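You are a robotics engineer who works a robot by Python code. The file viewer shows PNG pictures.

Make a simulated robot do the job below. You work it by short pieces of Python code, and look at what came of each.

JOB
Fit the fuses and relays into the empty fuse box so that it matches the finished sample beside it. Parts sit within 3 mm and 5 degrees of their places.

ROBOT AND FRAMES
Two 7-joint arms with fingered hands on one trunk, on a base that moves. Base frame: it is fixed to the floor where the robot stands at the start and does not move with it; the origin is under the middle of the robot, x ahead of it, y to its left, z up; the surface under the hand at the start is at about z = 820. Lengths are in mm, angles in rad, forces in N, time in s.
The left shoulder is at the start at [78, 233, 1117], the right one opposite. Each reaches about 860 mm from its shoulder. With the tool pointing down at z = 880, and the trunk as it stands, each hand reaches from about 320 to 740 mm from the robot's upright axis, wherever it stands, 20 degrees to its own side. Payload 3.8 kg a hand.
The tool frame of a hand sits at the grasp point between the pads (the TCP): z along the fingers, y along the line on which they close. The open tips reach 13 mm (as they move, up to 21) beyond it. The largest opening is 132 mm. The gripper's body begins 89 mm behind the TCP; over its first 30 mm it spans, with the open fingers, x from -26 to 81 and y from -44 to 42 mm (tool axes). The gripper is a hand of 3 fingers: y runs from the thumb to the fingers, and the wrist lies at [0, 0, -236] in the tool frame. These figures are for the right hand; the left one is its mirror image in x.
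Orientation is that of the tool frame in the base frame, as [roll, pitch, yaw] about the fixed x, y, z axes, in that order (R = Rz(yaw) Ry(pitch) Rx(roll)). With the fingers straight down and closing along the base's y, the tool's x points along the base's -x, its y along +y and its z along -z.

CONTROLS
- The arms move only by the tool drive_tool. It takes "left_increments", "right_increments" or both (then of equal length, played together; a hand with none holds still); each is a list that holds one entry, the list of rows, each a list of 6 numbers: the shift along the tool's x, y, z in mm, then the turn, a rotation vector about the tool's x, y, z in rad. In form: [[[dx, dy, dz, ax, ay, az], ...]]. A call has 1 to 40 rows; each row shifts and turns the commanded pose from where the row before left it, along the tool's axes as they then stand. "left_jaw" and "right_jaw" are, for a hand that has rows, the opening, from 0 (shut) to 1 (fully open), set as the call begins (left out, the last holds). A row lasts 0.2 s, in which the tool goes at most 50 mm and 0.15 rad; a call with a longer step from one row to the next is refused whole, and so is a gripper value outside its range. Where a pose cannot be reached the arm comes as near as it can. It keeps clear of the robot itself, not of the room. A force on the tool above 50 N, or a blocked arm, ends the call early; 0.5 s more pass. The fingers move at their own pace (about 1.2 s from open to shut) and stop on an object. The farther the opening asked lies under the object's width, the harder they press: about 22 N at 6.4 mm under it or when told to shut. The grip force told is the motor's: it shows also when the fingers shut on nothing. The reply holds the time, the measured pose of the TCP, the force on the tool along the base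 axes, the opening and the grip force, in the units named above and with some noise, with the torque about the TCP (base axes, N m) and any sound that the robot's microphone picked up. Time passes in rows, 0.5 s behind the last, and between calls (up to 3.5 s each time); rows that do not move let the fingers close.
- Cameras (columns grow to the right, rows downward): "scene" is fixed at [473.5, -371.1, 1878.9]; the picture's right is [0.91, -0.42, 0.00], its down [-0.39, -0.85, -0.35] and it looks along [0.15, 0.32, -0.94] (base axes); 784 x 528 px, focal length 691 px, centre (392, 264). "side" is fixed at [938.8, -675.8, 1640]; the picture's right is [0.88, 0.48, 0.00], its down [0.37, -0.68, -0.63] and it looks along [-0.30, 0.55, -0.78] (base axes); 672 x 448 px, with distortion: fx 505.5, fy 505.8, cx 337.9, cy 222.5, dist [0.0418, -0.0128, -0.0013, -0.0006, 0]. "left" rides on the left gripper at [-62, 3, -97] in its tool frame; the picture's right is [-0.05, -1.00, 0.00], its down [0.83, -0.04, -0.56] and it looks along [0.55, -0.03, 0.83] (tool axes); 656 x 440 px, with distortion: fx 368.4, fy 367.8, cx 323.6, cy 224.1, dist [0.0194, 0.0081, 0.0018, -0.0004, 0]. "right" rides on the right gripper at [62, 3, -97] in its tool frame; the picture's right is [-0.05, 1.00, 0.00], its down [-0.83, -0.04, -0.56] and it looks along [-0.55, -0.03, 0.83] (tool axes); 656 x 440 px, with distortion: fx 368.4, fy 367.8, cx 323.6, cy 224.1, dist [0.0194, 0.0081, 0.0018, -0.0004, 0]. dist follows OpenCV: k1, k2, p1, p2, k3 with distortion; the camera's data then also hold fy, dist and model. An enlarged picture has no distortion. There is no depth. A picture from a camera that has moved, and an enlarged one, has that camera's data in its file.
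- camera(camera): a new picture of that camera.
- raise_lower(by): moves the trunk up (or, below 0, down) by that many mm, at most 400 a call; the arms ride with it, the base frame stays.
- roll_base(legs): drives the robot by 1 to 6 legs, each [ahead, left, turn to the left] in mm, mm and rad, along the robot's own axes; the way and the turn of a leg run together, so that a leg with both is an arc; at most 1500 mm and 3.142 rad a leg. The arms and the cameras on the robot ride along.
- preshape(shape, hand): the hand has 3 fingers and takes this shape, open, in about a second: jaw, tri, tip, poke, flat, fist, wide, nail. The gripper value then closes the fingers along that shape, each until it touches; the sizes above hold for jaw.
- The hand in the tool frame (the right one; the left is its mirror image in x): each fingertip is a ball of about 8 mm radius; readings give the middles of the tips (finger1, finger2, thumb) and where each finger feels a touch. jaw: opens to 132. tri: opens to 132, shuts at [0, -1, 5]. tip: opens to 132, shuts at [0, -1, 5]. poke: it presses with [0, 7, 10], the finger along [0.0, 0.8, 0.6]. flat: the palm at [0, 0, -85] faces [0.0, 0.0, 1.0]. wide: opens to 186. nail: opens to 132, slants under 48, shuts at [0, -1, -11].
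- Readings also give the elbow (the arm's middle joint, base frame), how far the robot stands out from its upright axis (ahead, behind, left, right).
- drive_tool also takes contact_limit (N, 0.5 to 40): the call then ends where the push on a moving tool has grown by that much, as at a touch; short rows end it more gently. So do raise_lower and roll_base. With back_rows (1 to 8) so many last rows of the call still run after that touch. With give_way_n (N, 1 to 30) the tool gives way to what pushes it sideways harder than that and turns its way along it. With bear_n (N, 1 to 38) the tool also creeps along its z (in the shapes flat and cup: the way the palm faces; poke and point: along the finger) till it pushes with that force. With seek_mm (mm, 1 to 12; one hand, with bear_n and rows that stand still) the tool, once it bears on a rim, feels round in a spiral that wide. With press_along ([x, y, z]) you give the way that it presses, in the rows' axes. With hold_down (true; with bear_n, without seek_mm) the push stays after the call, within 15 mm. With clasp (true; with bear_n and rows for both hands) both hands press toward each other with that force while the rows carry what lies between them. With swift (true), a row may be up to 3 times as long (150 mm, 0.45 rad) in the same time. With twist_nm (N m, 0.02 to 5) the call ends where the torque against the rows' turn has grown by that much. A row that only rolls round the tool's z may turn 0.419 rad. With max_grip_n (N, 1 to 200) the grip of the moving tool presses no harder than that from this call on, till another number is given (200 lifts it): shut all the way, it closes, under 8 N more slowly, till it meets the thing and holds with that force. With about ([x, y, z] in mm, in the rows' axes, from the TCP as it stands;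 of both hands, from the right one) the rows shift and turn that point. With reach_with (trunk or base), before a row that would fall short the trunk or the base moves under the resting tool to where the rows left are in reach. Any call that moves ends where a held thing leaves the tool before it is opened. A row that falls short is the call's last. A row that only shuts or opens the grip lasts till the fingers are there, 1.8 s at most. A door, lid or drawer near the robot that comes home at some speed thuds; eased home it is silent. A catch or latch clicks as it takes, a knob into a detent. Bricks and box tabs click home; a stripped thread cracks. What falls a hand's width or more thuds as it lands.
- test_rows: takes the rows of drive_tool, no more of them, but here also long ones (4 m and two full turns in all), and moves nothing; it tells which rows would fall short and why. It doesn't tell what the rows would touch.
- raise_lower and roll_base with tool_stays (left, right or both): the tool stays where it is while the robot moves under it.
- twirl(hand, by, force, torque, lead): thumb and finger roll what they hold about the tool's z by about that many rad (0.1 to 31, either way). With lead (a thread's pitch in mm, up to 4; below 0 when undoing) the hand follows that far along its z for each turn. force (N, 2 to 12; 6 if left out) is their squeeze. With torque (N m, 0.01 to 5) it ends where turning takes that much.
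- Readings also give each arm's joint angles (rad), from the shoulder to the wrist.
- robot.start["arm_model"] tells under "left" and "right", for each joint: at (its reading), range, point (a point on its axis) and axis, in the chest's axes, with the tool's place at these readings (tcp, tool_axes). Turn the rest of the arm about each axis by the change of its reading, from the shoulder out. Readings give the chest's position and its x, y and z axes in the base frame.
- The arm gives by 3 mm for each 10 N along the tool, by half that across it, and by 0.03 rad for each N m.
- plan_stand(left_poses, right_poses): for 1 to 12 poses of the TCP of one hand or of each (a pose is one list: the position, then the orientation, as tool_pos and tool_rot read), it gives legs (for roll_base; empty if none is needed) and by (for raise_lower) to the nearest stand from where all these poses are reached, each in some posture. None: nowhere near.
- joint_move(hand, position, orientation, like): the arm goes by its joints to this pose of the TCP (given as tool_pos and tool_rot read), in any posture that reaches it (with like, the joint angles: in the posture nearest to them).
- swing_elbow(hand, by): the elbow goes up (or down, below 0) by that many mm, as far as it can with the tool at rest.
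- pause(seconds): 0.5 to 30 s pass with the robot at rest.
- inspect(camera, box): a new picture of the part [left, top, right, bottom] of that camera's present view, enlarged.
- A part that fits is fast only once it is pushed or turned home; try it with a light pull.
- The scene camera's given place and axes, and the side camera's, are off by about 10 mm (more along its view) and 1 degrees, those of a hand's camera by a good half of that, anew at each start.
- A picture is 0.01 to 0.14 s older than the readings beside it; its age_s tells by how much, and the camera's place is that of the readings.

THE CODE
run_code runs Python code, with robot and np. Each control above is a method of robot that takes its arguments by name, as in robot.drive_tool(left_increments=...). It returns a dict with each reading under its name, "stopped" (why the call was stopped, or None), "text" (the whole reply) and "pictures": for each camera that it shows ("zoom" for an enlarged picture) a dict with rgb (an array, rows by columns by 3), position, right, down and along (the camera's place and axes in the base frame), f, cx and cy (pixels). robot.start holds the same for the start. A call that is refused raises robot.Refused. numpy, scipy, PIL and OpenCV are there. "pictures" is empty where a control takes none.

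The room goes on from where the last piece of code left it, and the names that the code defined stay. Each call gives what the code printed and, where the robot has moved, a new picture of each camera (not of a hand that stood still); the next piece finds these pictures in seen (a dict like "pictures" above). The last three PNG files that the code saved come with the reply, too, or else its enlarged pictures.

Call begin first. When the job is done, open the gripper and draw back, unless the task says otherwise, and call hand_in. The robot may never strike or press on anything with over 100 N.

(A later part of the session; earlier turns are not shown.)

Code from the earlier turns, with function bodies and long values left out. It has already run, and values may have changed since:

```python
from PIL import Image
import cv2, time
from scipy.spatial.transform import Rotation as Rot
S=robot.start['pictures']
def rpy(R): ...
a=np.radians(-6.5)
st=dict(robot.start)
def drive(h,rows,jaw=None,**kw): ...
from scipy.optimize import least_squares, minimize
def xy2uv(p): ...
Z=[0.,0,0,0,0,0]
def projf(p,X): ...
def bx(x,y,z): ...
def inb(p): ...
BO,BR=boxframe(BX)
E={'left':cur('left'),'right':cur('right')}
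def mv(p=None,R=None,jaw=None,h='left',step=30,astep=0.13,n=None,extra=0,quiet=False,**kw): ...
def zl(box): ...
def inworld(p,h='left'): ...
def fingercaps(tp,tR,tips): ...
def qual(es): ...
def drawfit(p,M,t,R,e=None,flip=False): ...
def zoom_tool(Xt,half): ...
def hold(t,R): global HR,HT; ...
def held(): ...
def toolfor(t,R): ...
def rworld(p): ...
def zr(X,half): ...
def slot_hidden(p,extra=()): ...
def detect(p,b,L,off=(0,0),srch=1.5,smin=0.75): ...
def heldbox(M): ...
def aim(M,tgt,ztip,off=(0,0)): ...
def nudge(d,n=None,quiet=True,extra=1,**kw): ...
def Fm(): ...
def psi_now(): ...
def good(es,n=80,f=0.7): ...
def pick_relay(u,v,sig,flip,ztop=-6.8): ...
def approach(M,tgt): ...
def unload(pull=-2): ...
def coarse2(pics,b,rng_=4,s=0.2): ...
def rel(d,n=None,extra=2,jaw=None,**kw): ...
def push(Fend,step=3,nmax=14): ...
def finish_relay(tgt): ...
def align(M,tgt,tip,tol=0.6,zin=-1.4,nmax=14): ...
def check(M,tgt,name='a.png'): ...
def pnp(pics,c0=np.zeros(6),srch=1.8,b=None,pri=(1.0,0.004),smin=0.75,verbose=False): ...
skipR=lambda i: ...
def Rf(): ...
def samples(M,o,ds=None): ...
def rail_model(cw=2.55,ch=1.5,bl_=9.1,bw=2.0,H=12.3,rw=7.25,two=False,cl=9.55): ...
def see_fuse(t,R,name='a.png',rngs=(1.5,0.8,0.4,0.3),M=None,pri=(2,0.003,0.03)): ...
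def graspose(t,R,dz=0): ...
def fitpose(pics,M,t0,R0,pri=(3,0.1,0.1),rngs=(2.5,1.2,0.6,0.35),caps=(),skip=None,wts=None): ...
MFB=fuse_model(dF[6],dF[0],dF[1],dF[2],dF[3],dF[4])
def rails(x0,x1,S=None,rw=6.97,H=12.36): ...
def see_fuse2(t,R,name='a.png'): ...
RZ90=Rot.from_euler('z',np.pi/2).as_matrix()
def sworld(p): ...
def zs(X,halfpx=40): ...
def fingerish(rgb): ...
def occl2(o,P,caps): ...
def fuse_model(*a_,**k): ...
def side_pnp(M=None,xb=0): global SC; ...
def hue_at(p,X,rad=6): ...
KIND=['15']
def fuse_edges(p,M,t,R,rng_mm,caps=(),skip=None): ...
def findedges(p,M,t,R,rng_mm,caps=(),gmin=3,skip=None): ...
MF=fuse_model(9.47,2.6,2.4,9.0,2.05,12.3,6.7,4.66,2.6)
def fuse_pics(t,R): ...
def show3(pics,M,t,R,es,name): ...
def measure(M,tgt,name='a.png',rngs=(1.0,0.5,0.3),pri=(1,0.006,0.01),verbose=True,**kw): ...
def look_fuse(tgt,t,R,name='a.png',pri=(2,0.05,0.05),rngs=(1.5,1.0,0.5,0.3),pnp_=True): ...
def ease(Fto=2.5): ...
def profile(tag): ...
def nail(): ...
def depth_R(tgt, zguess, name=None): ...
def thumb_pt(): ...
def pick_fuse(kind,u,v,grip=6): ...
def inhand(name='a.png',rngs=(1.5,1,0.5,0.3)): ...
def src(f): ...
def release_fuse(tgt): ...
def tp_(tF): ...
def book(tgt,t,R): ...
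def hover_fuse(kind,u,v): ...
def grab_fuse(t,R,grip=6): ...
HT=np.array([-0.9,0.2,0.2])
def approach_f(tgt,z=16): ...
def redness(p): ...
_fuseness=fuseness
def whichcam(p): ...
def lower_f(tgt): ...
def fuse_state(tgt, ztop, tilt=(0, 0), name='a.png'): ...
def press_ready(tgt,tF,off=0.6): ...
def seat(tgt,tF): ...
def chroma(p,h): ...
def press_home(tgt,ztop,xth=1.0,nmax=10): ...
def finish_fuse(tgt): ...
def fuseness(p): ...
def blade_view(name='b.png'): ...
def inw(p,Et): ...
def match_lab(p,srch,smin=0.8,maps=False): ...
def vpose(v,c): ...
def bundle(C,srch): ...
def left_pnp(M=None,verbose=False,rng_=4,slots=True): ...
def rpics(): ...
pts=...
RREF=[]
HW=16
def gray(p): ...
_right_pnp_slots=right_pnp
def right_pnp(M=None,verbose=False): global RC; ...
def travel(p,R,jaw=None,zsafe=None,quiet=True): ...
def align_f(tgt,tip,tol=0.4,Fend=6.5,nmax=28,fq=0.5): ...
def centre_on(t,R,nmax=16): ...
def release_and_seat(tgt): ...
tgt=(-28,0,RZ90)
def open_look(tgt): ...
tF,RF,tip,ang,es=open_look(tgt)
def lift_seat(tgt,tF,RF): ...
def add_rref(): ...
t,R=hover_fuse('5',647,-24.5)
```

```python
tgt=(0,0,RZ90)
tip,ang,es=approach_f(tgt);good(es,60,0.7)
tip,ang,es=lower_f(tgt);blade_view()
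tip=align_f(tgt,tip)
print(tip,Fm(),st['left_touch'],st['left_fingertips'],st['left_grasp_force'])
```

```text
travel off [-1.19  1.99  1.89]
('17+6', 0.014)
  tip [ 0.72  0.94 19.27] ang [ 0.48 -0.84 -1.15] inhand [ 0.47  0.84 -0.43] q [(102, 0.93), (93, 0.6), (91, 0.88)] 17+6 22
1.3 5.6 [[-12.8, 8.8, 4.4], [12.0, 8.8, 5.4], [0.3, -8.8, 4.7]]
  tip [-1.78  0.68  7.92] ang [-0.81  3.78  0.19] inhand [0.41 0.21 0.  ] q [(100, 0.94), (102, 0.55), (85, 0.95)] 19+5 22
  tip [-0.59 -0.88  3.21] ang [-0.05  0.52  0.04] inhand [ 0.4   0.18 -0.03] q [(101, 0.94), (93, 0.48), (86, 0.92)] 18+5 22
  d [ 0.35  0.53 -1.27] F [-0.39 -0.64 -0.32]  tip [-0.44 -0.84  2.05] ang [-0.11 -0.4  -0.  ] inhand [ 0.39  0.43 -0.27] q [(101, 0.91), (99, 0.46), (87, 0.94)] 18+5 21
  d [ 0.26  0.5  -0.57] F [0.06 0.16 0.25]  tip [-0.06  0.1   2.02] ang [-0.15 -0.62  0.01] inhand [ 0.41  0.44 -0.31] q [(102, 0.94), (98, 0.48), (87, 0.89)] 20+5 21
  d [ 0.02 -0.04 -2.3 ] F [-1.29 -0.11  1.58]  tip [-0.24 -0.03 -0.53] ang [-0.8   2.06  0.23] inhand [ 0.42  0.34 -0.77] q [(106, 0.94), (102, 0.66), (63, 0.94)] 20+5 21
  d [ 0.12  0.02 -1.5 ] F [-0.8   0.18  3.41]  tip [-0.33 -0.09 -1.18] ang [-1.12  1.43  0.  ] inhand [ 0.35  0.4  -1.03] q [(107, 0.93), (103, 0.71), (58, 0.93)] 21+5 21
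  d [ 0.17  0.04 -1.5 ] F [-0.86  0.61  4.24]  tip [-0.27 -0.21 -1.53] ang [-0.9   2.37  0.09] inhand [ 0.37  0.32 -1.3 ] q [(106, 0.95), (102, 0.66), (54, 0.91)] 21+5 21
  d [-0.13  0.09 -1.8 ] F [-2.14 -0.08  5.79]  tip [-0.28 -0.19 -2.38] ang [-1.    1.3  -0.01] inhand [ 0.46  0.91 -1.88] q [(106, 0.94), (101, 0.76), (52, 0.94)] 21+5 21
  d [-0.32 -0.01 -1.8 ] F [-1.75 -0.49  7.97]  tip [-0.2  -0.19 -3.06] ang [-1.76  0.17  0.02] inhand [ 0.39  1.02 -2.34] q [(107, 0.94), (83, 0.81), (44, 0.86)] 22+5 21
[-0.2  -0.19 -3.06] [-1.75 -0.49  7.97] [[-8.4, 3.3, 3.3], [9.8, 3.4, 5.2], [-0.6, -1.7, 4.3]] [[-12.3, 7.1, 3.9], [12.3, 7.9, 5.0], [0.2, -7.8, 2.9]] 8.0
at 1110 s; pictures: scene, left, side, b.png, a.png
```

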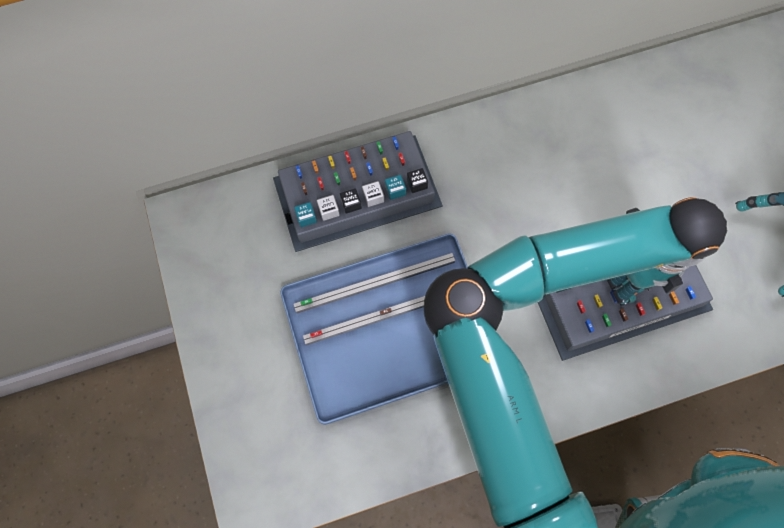

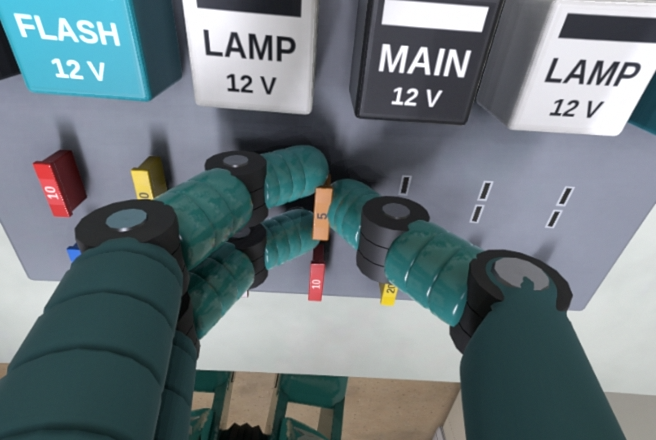

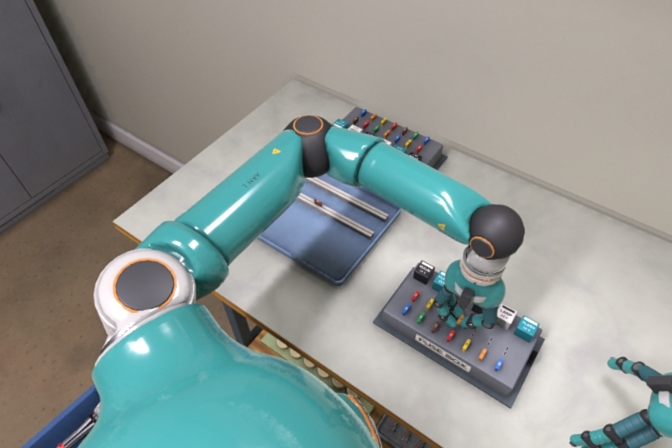

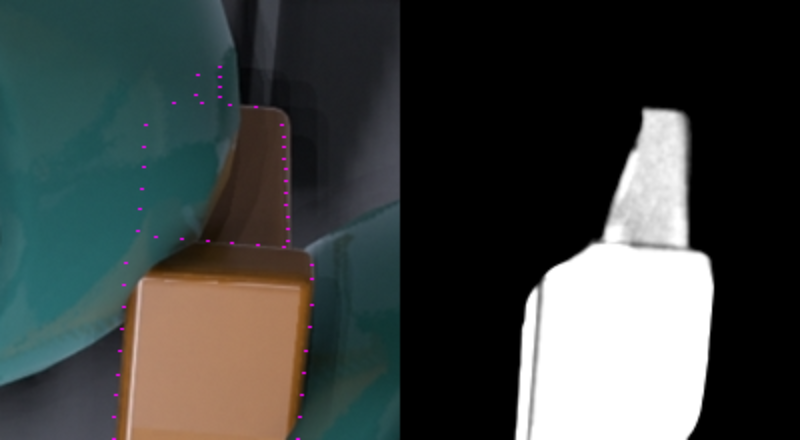

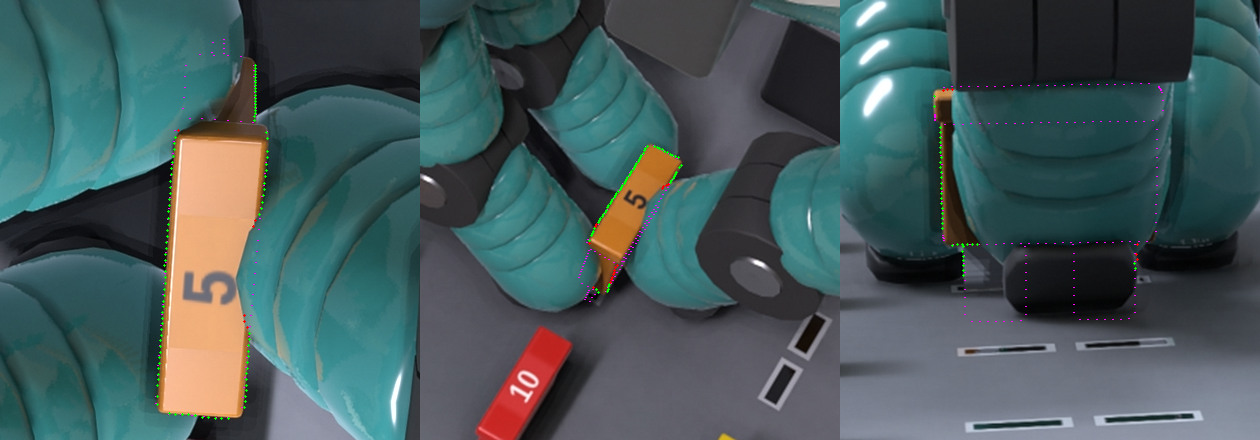

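```python
t,R=release_and_seat(tgt)
```

```text
ease [[-1.1, 0.3, 2.7]]
  open 8.5 [[-11.7, 11.1, 4.2], [11.3, 11.1, 4.2], [0.1, -10.5, 3.6]] [None, None, [-2.8, -13.2, 13.7]] [0.02 0.24 2.35]
  up [-0.16 -0.01 -0.15] None
  look tip [ 0.13 -0.33 -2.94] top [ 0.12  0.67 16.04] ang [-3.   -0.03  0.15] [(132, 1.0), (112, 0.96), (130, 0.64)]
  thumb err [-1.01 -0.44  1.74] [0.1, -2.4, 1.6] [-0.25  0.04  0.11]
  thumb err [-0.52  0.67  0.24] [0.1, -2.4, 1.6] [-0.04  0.05  0.17]
  thumb err [-0.06 -0.42  0.16] [0.1, -2.4, 1.6] [0.35 0.18 0.07]
  touch [ 0.37 -0.16  2.08] [-0.42  0.01  0.06]
  touch [ 0.46 -0.19  1.44] [0.11 0.11 0.38]
  touch [ 0.66 -0.14  1.17] [0.13 0.21 1.64]
  d 0.64 -1.8 F [ 0.45 -0.28  4.34] th [ 1.07 -0.26 16.99] top 15.9 79 
  d 0.48 -1.8 F [0.31 0.09 6.46] th [ 2.53 -0.84 16.27] top 15.56 87 
  d -0.5 -1.0 F [ 0.18 -1.31  7.86] th [ 2.34  0.06 15.77] top 15.22 94 
  d -0.5 -1.0 F [-0.02 -0.56  7.4 ] th [ 1.9   0.05 13.93] top 13.53 84 
  d -0.38 -1.8 F [ 0.35 -1.31  7.09] th [ 1.17  0.29 12.33] top 11.79 34 snap
  d -0.28 -1.8 F [ 0.48 -0.13 12.47] th [ 0.94 -0.21 12.13] top 11.35 31 
  snapped True
  look tip [ 0.38  0.23 -7.07] top [-0.13 -0.11 11.92] ang [ 1.02 -1.55 -0.09] [(119, 1.0), (90, 0.94), (89, 0.65)]
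at 1130 s; pictures: scene, left, side, b.png, a.png
```

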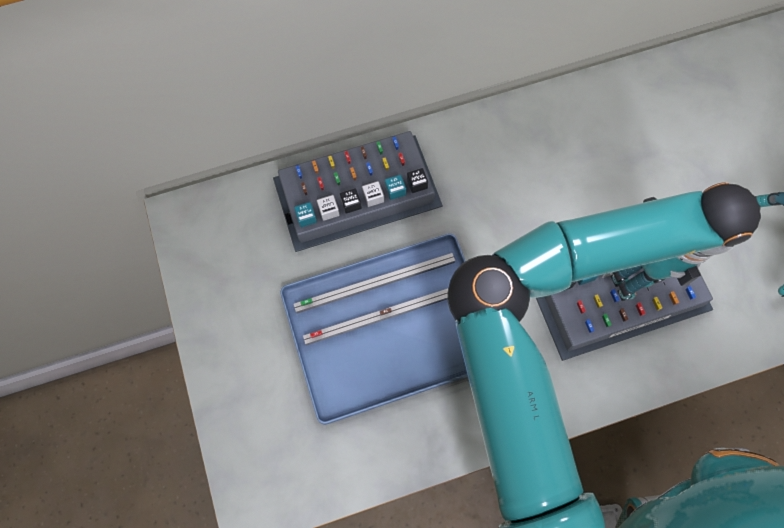

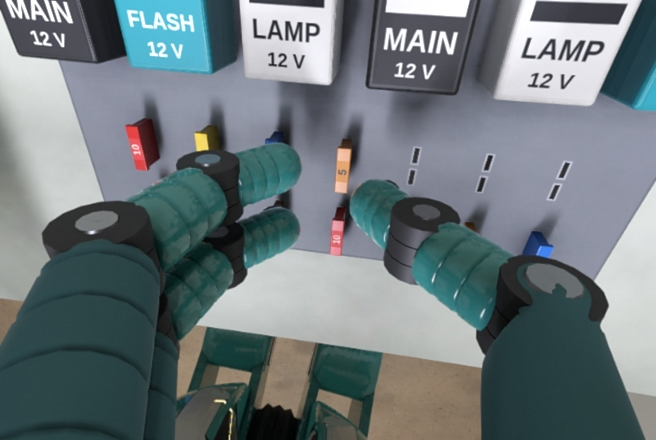

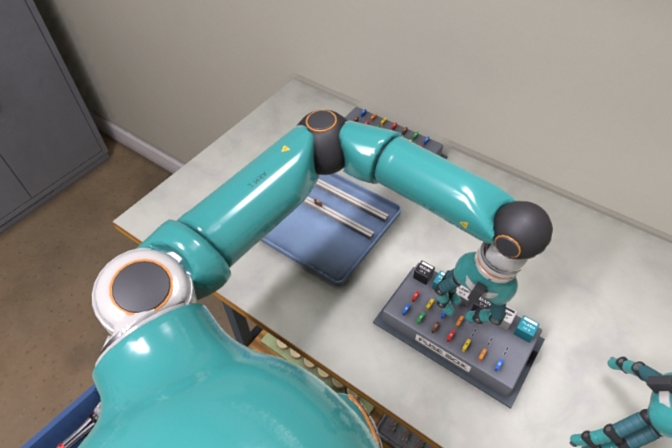

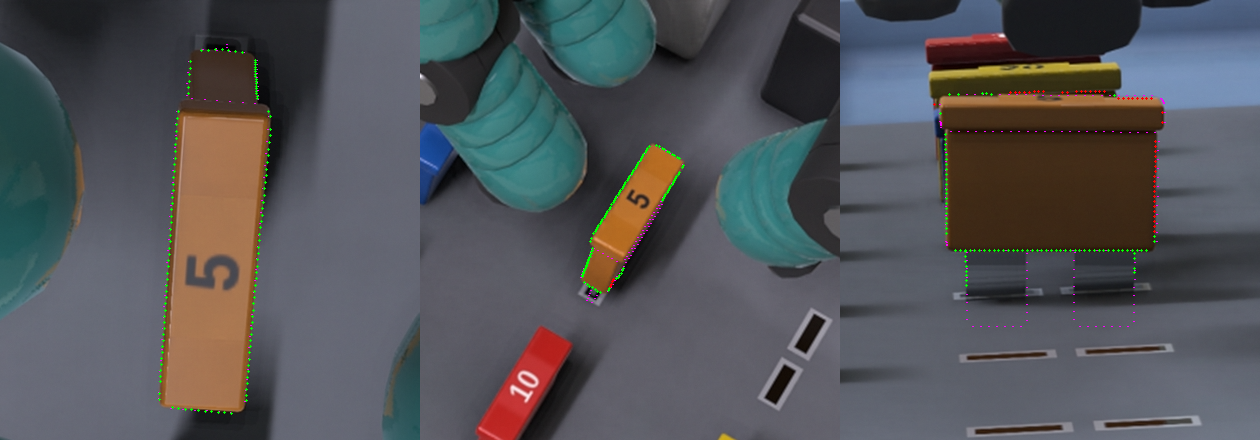

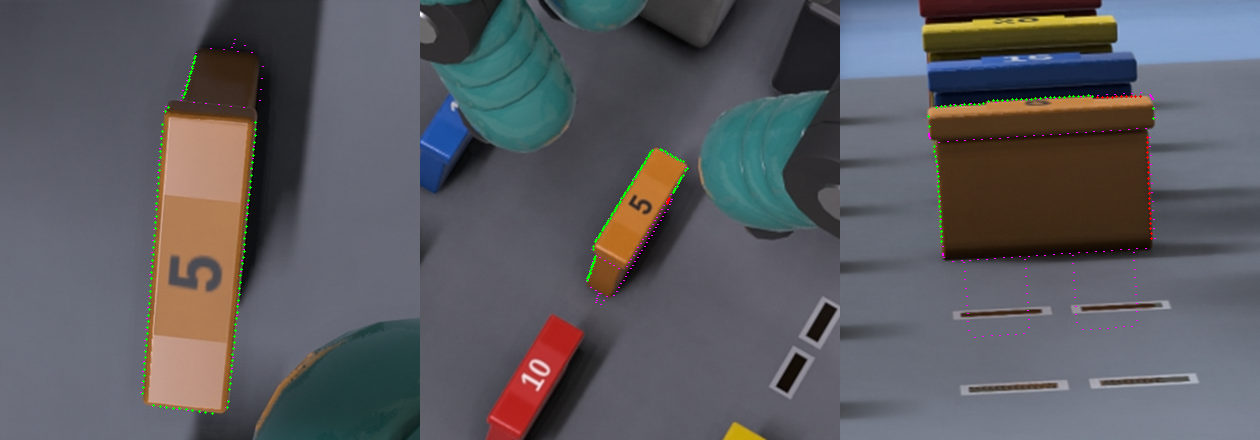

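```python
book(tgt,t,R)
t,R=hover_fuse('30',457,30.5)
```

```text
booked 5 (0, 0) 11
  hover [454.8   29.11 847.46] [(225, 0.91)]
  hue [167.34   0.13   0.56] [154.69   0.21   0.53]
at 1137 s; pictures: scene, left, side, c.png
```

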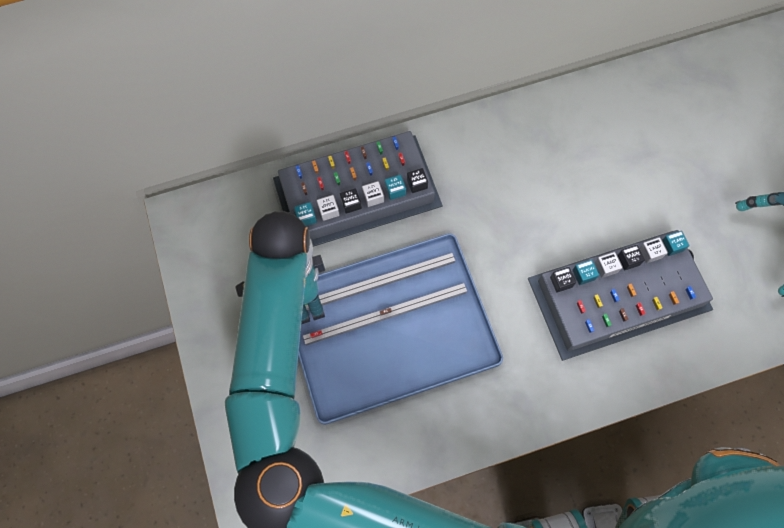

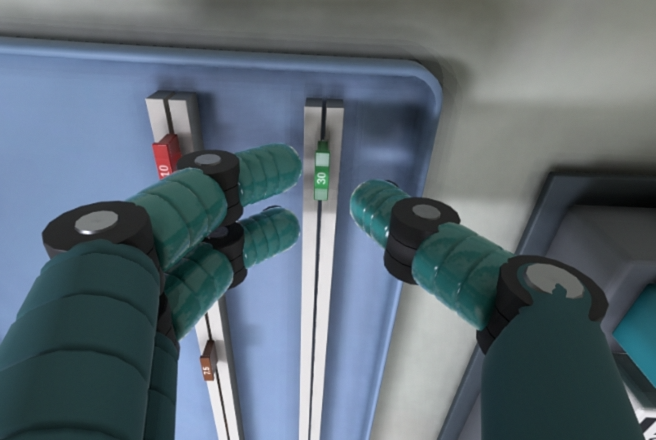

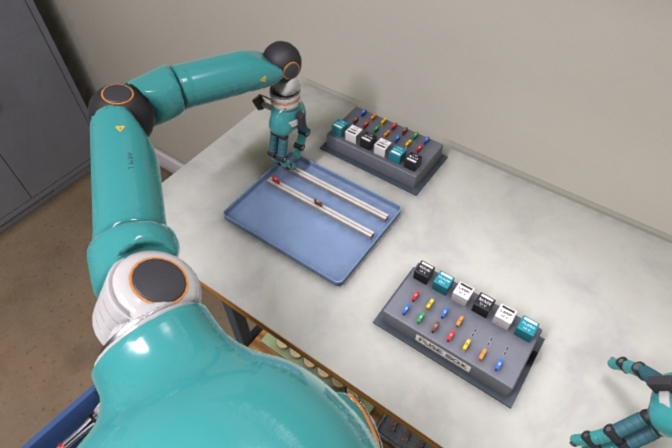

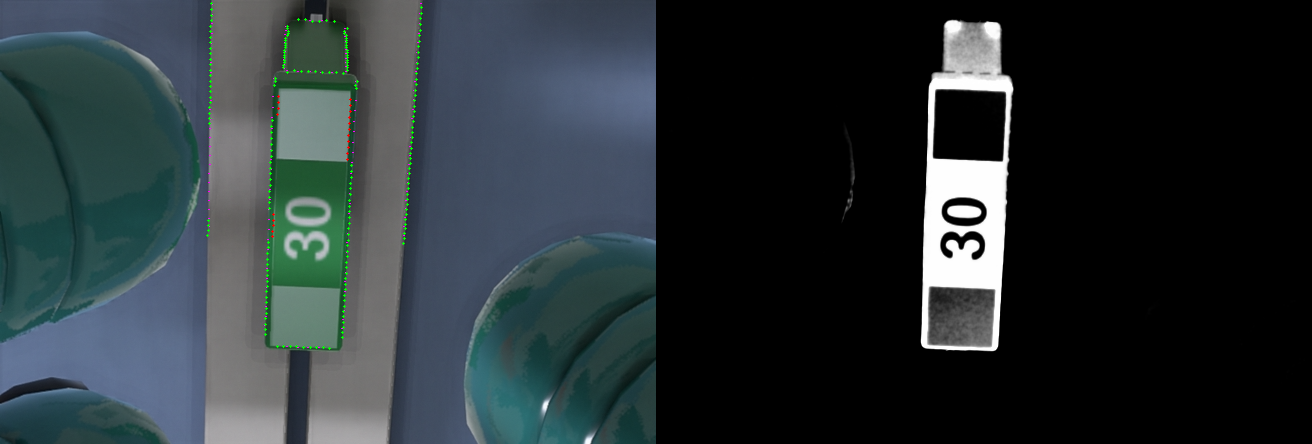

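```python
pw=inworld(S['left'])
def onz2(p,u,v,z):
    s=least_squares(lambda x:projf(p,np.array([x[0],x[1],z]))[0]-[u,v],t[:2]);return xy2uv(np.r_[s.x,z])
print(onz2(pw,325,100,t[2]-12.36),onz2(pw,175,93,t[2]-12.36),xy2uv(t))
uend=xy2uv(t)[0]-onz2(pw,325,100,t[2]-12.36)[0];print(uend)
UE=[uend-2.0]
def see_fuse2(t,R,name='a.png'):
    tp,tR=E['left'];caps=fingercaps(tp,tR,st['left_fingertips']);u,v,_=xy2uv(t);S_=55.1 if v>0 else -55.1
    pwide=inworld(zl([120,0,420,201] if v>0 else [250,0,550,201]));MR2=rails(5,min(50,max(UE[0],u-444)),S_)
    tr,Rr,es2=fitpose([pwide],MR2,t,R,pri=(0.01,2,0.4,.001,.001,.005),rngs=(1.3,.6,.3),caps=caps)
    okr=qual(es2)[0][1]>0.6 and abs(tr[2]-t[2])<2.2
    pz=inworld(zoom_tool(tR.T@(t-[0,0,4]-tp),20));t1=tr if okr else t
    best=None
    for dx in (0,-1,1):
        tf,Rf_,es=fitpose([pz],MFB,t1+R@[dx,0,0],R,pri=(2,1,0.03 if okr else 0.12,.003,.001,.01),rngs=(1.0,.5,.3),caps=caps)
        ends=np.array([i[1]==1 for i in es[0]['ids']]);sc=(np.abs(es[0]['res'])<0.12)*np.where(ends,3,1)*np.minimum(es[0]['g'],15)
        if best is None or sc.sum()>best[0]: best=(sc.sum(),tf,Rf_,es)
    _,tf,Rf_,es=best
    print('  fuse uvz',xy2uv(tf),'yaw',round(np.degrees(rpy(Rf_)[2]-a),2),'rail',okr,round(tr[2],2),qual(es2),qual(es))
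    if name: Image.fromarray(np.hstack([drawfit(pz,MFB,tf,Rf_,es[0]),drawfit(pwide,MR2,tr,Rr,es2[0])])).save(name)
    return tf,Rf_,es
r=mv(*graspose(t,R,3),step=4,contact_limit=4,extra=1,quiet=True);assert not r['stopped']
t,R=centre_on(t,R)
```

```text
[430.95  29.03 835.1 ] [431.46 -22.68 835.1 ] [454.8   29.11 847.46]
23.851037073219857
  fuse uvz [454.61  28.16 848.7 ] yaw 180.36 rail True 848.7 [(93, 0.8)] [(177, 0.8)]
     dt [-0.19  0.95  1.76]
  fuse uvz [454.57  27.71 848.68] yaw 180.26 rail True 848.68 [(92, 0.92)] [(177, 0.8)]
     dt [-0.13  0.88  0.37]
  fuse uvz [455.7   27.97 848.57] yaw 180.22 rail True 848.59 [(88, 0.91)] [(145, 0.81)]
     dt [1.05 0.25 0.32]
  fuse uvz [455.18  28.23 847.54] yaw 180.43 rail True 847.54 [(93, 0.97)] [(144, 0.78)]
     dt [ 0.09 -0.12  1.22]
  fuse uvz [455.42  28.24 847.75] yaw 180.21 rail True 847.76 [(93, 0.94)] [(145, 0.83)]
     dt [ 0.3  -0.07  0.49]
  left to go [ 0.3  -0.07  0.49] F [-0.54  0.45  0.08]
at 1141 s; pictures: scene, left, side, a.png
```

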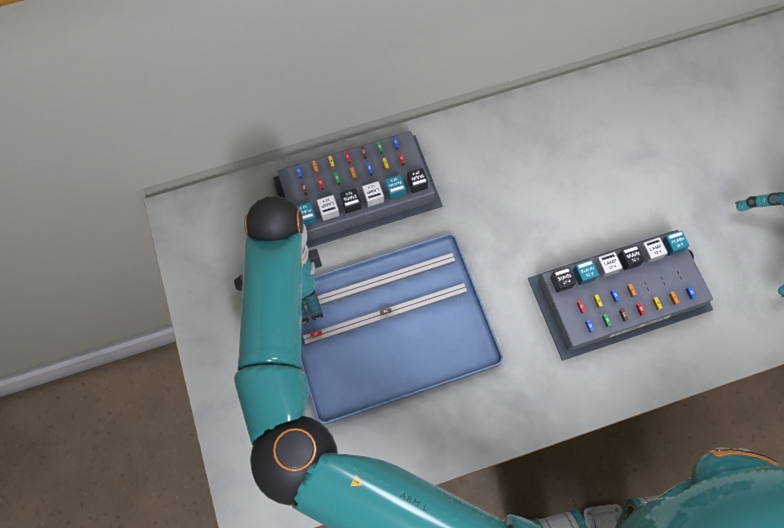

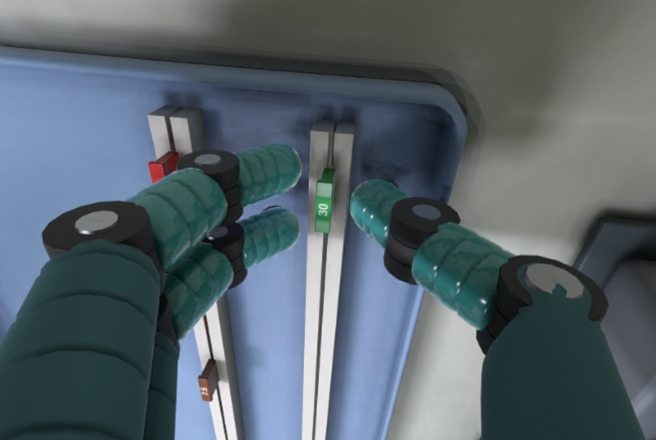

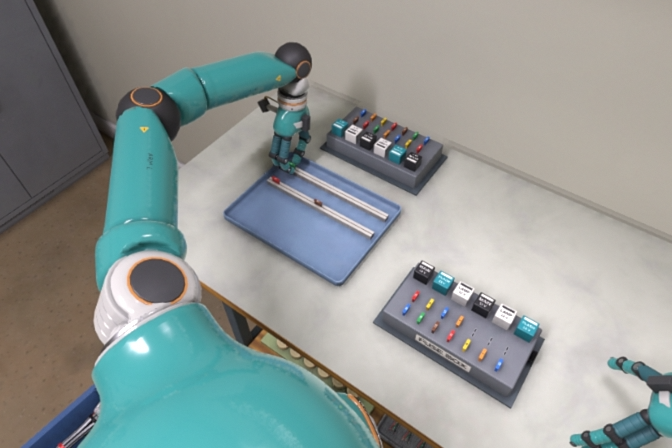

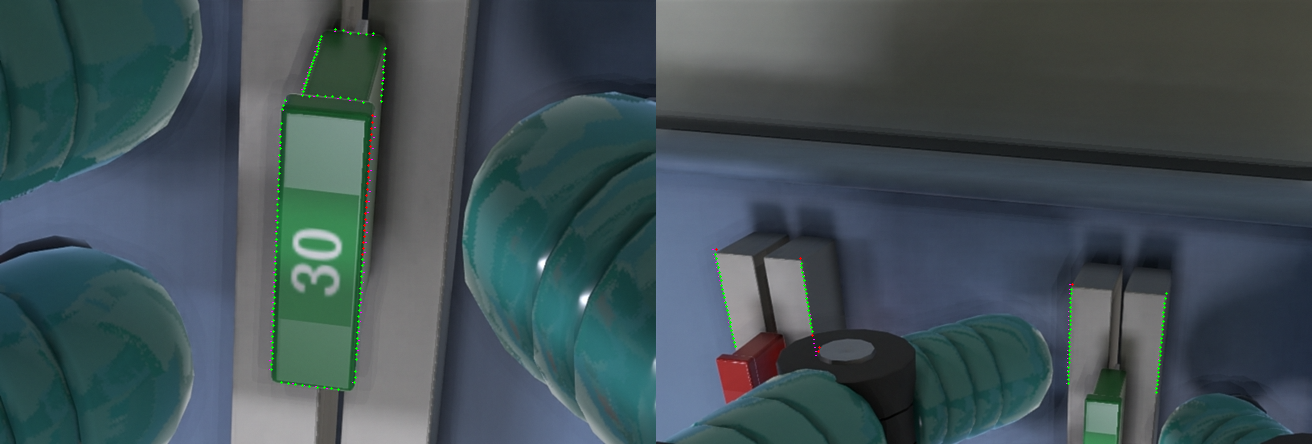

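```python
def close_lift(t,R,grip=6):
    hold(t,R);print('  pre',HT)
    r=drive('left',[Z,Z,Z],jaw=0,max_grip_n=grip);r=drive('left',[Z,Z,Z])
    print('  grip',st['left_grip_width'],st['left_grasp_force'],st['left_fingertips'],r.get('left_touch'),Fm())
    hold(t+[0,0,0.8],R)
    r=mv(E['left'][0]+[0,0,11],step=1.5,extra=1,contact_limit=6,quiet=True);assert not r['stopped'],r['text']
    inhand('b.png')
    mv(E['left'][0]+[0,0,25],step=5,extra=1,quiet=True);inhand()
    print('  held',st['left_grasp_force'],st['left_fingertips'])
close_lift(t,R)
```

```text
pre [0.81 0.65 2.1 ]
  grip 1.4 6.0 [[-12.5, 6.3, 5.2], [11.4, 7.9, 5.5], [0.0, -8.7, 4.4]] [[-7.3, 2.2, 5.2], [10.3, 1.8, 1.6], [0.5, -1.6, 2.7]] [-0.23 -0.05  0.17]
  inhand [1.78 0.31 1.22] [ 3.51 -0.73  0.1 ] [(96, 0.89)] 1.4 6.0
  inhand [1.54 0.58 1.22] [ 3.69 -0.69 -1.59] [(83, 0.93)] 0.2 5.9
  held 5.9 [[-12.5, 6.3, 5.2], [12.2, 9.0, 5.4], [0.0, -8.7, 4.4]]
at 1147 s; pictures: scene, left, side, b.png, a.png
```

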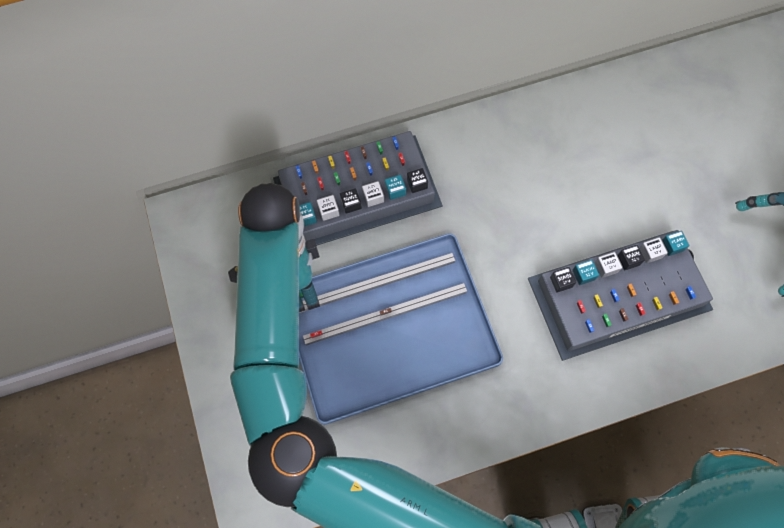

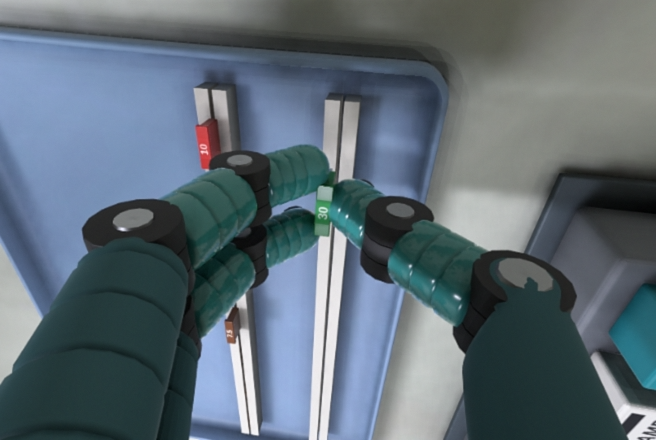

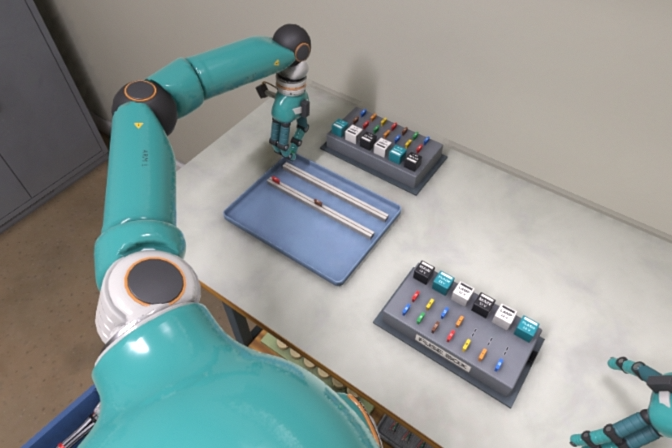

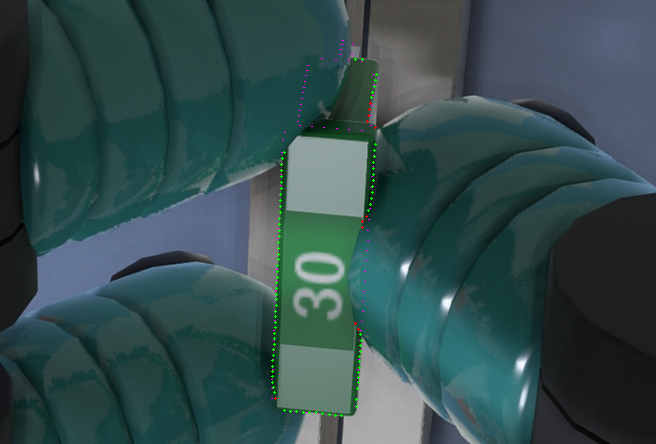

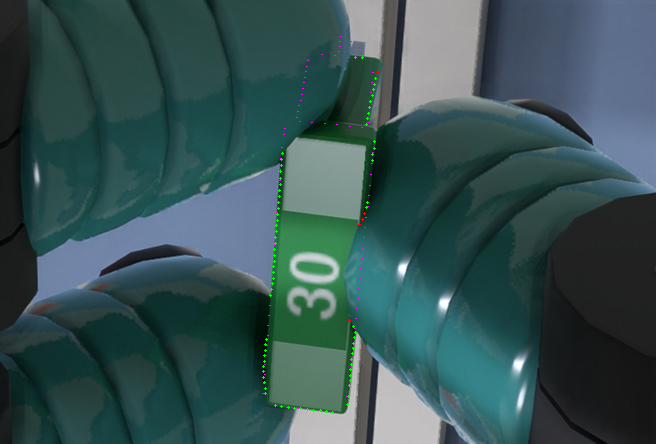

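```python
tgt=(28,0,RZ90)
tip,ang,es=approach_f(tgt);good(es,60,0.7)
tip,ang,es=lower_f(tgt);blade_view()
```

```text
travel off [1.42 2.61 0.92]
('18+4', 0.011)
  tip [ 0.59 -1.64 16.14] ang [-1.11 -1.45  1.2 ] inhand [0.61 0.41 1.15] q [(70, 0.86), (87, 0.75), (74, 0.77)] 18+4 24
0.3 6.4 [[-12.5, 6.3, 5.2], [11.5, 7.4, 4.9], [0.0, -8.7, 4.4]]
  tip [-1.09 -0.74  8.97] ang [-0.7   0.19  0.29] inhand [0.49 0.42 0.76] q [(79, 0.9), (96, 0.67), (72, 0.92)] 19+3 24
  tip [-0.22 -0.74  5.02] ang [-0.36  0.75 -0.06] inhand [ 0.45  0.42 -0.35] q [(92, 0.86), (104, 0.62), (85, 0.98)] 18+3 24
at 1156 s; pictures: scene, left, side, a.png, b.png
```

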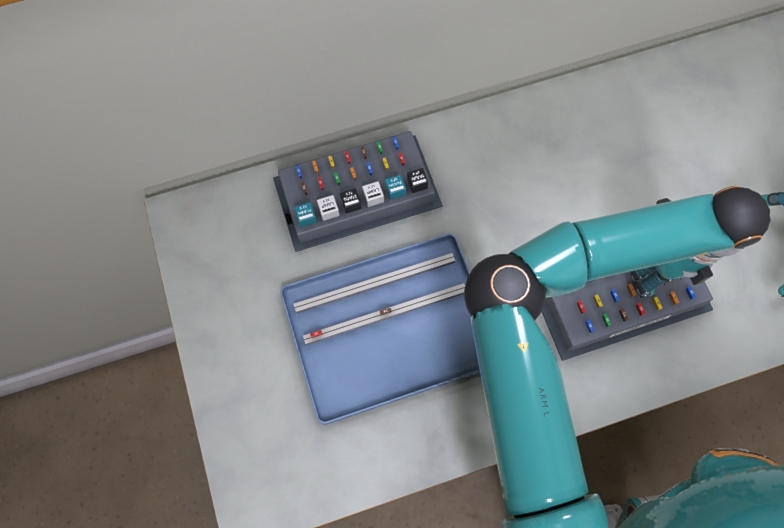

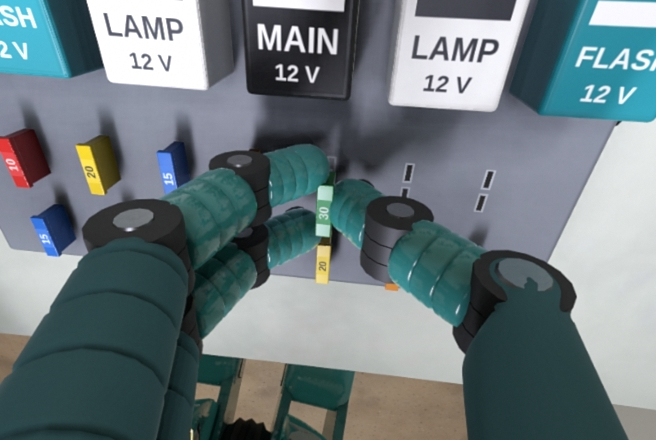

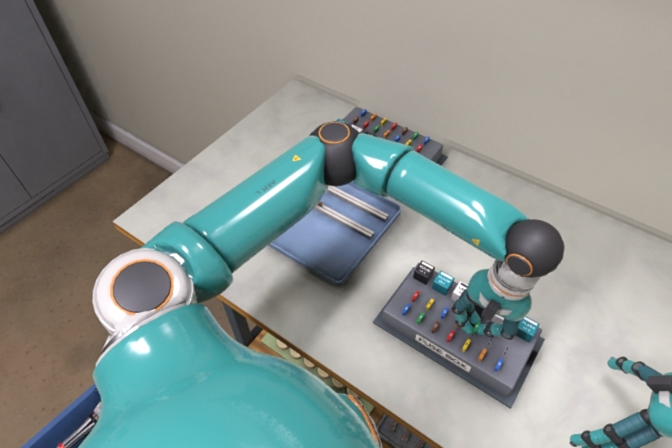

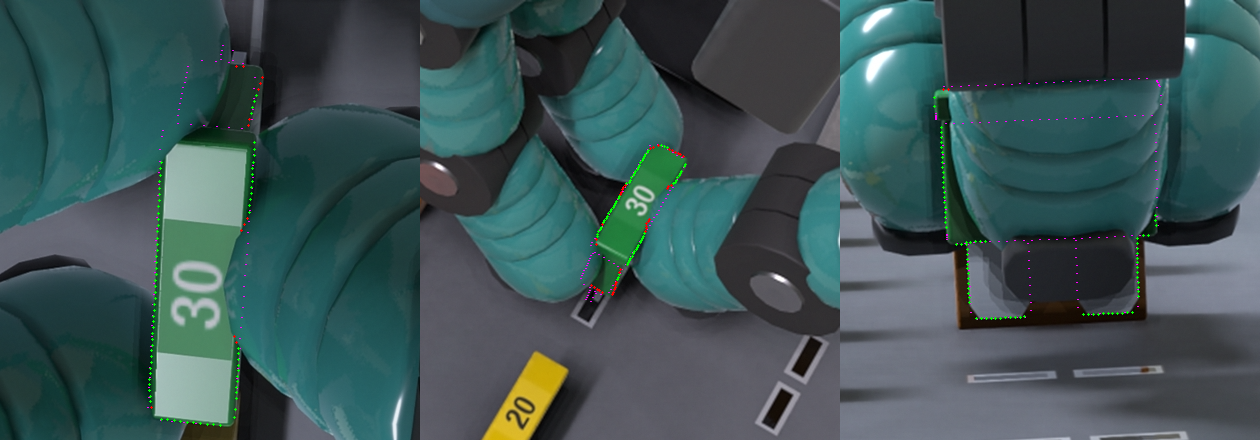

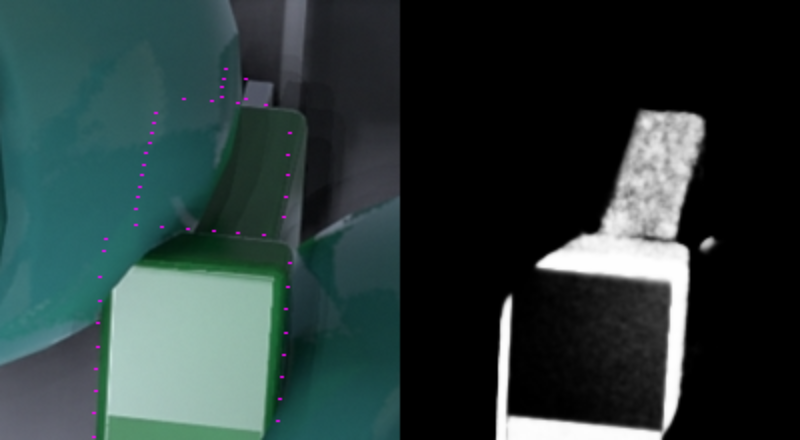

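```python
t,R=held();pz=fuse_pics(t,R)[0]
im=cv2.GaussianBlur(np.ascontiguousarray(pz['rgb']).astype(np.float32),(0,0),0.7)
print(im[105,350:395:3].round(0).tolist())
_fu4=fuseness
def fuseness(p):
    k=KIND[0];key='_r'+k
    if key not in p and k=='30' and whichcam(p)=='left':
        im=cv2.GaussianBlur(np.ascontiguousarray(p['rgb']).astype(np.float32),(0,0),0.7);m=im.mean(2)+25
        gb=(im[...,1]-im[...,2])/m;gr=(im[...,1]-im[...,0])/m
        f=np.clip((gb-0.25*np.maximum(gr,0)+0.075)/0.07,0,1)*np.clip((gr-0.01)/0.04,0,1)*np.clip((0.33-(gr-gb))/0.12,0,1)
        p[key]=np.maximum(f,_fuseness(p)).astype(np.float32)
    return _fu4(p)
tip,ang,es=measure(MF,tgt,pri=(1.5,0.05,0.02),rngs=(1,0.7,0.5,0.3));blade_view()
t,R=held();pz=fuse_pics(t,R)[0];Image.fromarray((fuseness(pz)*255).astype(np.uint8)).save('c.png')
```

```text
[[34.0, 54.0, 44.0], [36.0, 57.0, 47.0], [37.0, 58.0, 48.0], [37.0, 57.0, 47.0], [37.0, 58.0, 48.0], [37.0, 60.0, 49.0], [45.0, 63.0, 56.0], [75.0, 85.0, 88.0], [81.0, 90.0, 96.0], [91.0, 99.0, 104.0], [14.0, 16.0, 19.0], [12.0, 13.0, 16.0], [11.0, 13.0, 16.0], [16.0, 17.0, 19.0], [28.0, 29.0, 33.0]]
  tip [-0.11 -0.74  5.04] ang [-0.37  0.38  0.11] inhand [ 0.45  0.44 -0.37] q [(91, 0.87), (103, 0.68), (85, 0.98)] 18+3 24
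at 1156 s; pictures: a.png, b.png, c.png
```

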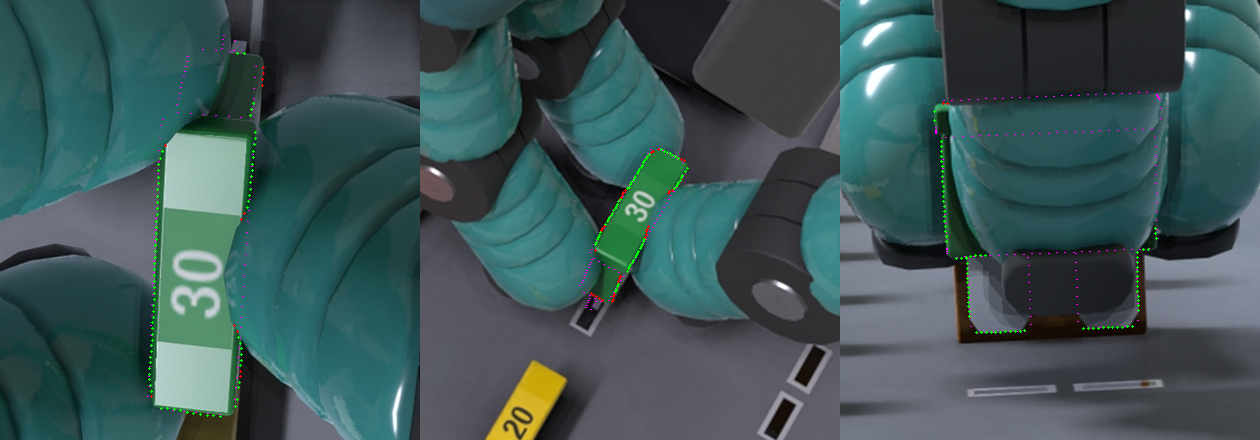

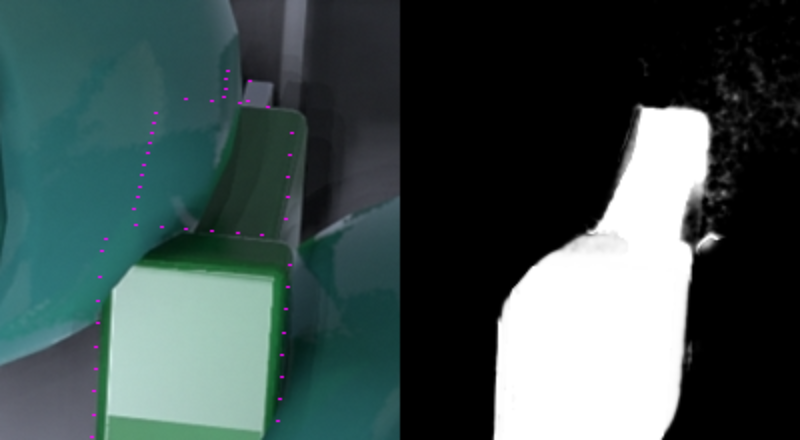

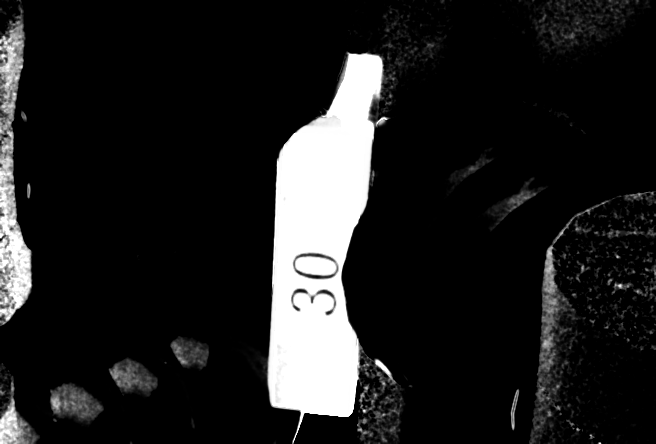

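```python
def fuseness(p):
    k=KIND[0];key='_r'+k
    if key not in p and k=='30' and whichcam(p)=='left':
        im=cv2.GaussianBlur(np.ascontiguousarray(p['rgb']).astype(np.float32),(0,0),0.7);m=im.mean(2)+25
        gb=(im[...,1]-im[...,2])/m;gr=(im[...,1]-im[...,0])/m
        f=np.clip((im[...,1]-im[...,0]-2.5)/4,0,1)*np.clip((0.33-(gr-gb))/0.12,0,1)*np.clip((gb+0.1)/0.04,0,1)
        p[key]=np.maximum(f,_fuseness(p)).astype(np.float32)
    return _fu4(p)
t,R=held();hold(t,Rot.from_rotvec(BR[:,1]*np.radians(-2.4)).as_matrix()@R)
tip,ang,es=measure(MF,tgt,pri=(1.5,0.05,0.02),rngs=(0.5,0.3));blade_view()
```

```text
tip [ 0.6  -0.73  5.13] ang [-0.36 -1.94  0.07] inhand [ 0.45  0.5  -0.45] q [(92, 0.88), (103, 0.69), (85, 0.92)] 18+3 24
at 1156 s; pictures: a.png, b.png
```

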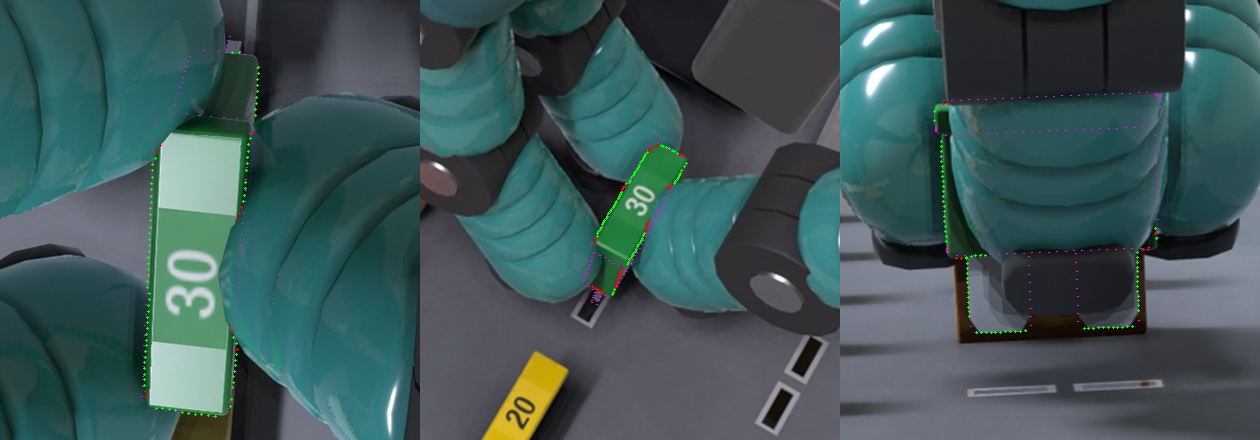

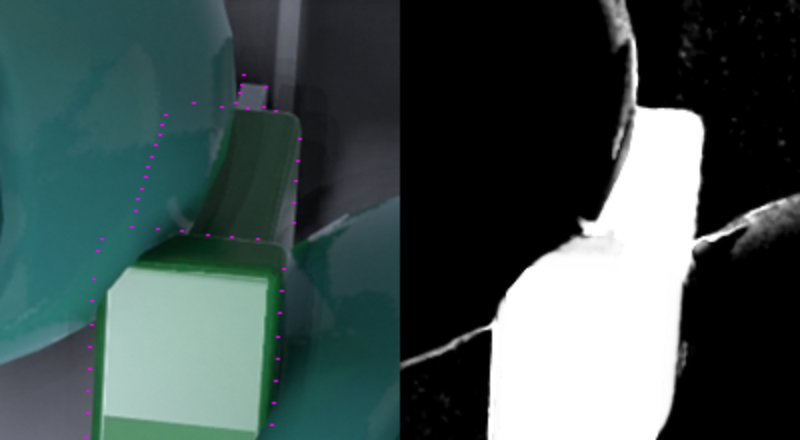

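```python
r=mv(*aim(MF,tgt,2.8),step=2,extra=2,contact_limit=5,quiet=True)
tip,ang,es=measure(MF,tgt,pri=(1.5,0.02,0.02));blade_view()
tip=align_f(tgt,tip)
print(tip,Fm(),st['left_touch'],st['left_fingertips'],st['left_grasp_force'])
```

```text
tip [-1.1   0.08  3.64] ang [0.28 0.95 1.04] inhand [ 0.45  0.39 -0.52] q [(94, 0.8), (104, 0.65), (78, 0.91)] 19+3 22
  d [ 0.66 -0.05 -1.52] F [-0.52  0.07  0.06]  tip [0.85 0.28 1.22] ang [0.1  1.05 1.1 ] inhand [ 0.48  0.38 -0.52] q [(92, 0.8), (104, 0.66), (80, 0.93)] 18+3 23
  d [-0.51 -0.17 -0.07] F [-0.5   0.34 -0.07]  tip [-0.61 -0.18  1.21] ang [0.11 1.33 1.15] inhand [ 0.46  0.38 -0.5 ] q [(92, 0.8), (104, 0.68), (81, 0.8)] 16+3 22
  d [ 0.27  0.08 -0.07] F [ 0.16  0.44 -0.19]  tip [ 0.4  -0.55  1.17] ang [0.07 1.18 1.2 ] inhand [ 0.46  0.37 -0.52] q [(91, 0.8), (104, 0.74), (77, 0.95)] 16+3 22
  d [-0.18  0.25 -0.04] F [-0.03  0.61 -0.11]  tip [0.71 0.38 1.21] ang [0.11 1.19 1.13] inhand [ 0.48  0.39 -0.52] q [(92, 0.8), (104, 0.71), (79, 0.92)] 18+3 23
  d [-0.32 -0.17 -0.07] F [-0.02  0.22 -0.45]  tip [-0.27  0.77  1.24] ang [0.21 1.32 1.18] inhand [ 0.48  0.38 -0.53] q [(89, 0.81), (104, 0.66), (80, 0.93)] 19+3 23
  d [ 0.12 -0.35 -0.08] F [-0.02  0.17  0.3 ]  tip [-0.14  0.78  0.46] ang [0.13 0.92 0.31] inhand [ 0.45  0.37 -0.6 ] q [(93, 0.88), (105, 0.71), (60, 0.88)] 17+3 22
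  d [ 0.06 -0.35  0.39] F [-0.25  0.32  0.17]  tip [ 0.04 -0.04  0.39] ang [ 1.85  3.89 -0.22] inhand [ 0.68 -0.3  -0.65] q [(98, 0.8), (119, 0.81), (55, 0.84)] 15+3 22
  d [-0.01  0.01 -1.3 ] F [-0.52  0.22  1.08]  tip [-0.05 -0.21  0.05] ang [ 1.    4.1  -0.04] inhand [ 0.67 -0.32 -0.89] q [(100, 0.78), (121, 0.83), (60, 0.87)] 14+3 22
  d [ 0.02  0.07 -1.3 ] F [-0.12  0.54  2.2 ]  tip [-0.06 -0.35 -0.95] ang [ 0.75  3.59 -0.  ] inhand [ 0.65 -0.05 -1.22] q [(96, 0.81), (119, 0.86), (51, 0.94)] 14+3 21
  d [ 0.03  0.17 -1.5 ] F [0.31 0.67 3.26]  tip [-0.02 -0.5  -1.41] ang [ 1.17  3.29 -0.  ] inhand [ 0.63  0.2  -1.87] q [(102, 0.82), (122, 0.83), (46, 0.89)] 14+3 22
  d [ 0.01  0.25 -1.5 ] F [ 0.41 -0.01  4.34]  tip [-0.13 -0.32 -1.59] ang [0.05 2.53 0.1 ] inhand [ 0.5   0.39 -2.09] q [(105, 0.84), (117, 0.77), (43, 0.91)] 15+3 21
  d [ 0.06 -0.   -1.8 ] F [ 0.75 -0.17  6.9 ]  tip [-0.26 -0.3  -1.87] ang [-0.55  1.97  0.25] inhand [ 0.48  0.61 -2.22] q [(107, 0.78), (117, 0.74), (44, 0.84)] 16+3 20
[-0.26 -0.3  -1.87] [ 0.75 -0.17  6.9 ] [[-7.2, 1.7, 3.5], [10.3, 1.8, 3.7], [0.5, -4.8, 5.4]] [[-12.0, 7.3, 5.4], [12.4, 7.9, 4.2], [-1.0, -8.6, 3.4]] 5.9
at 1167 s; pictures: scene, left, side, b.png, a.png
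```

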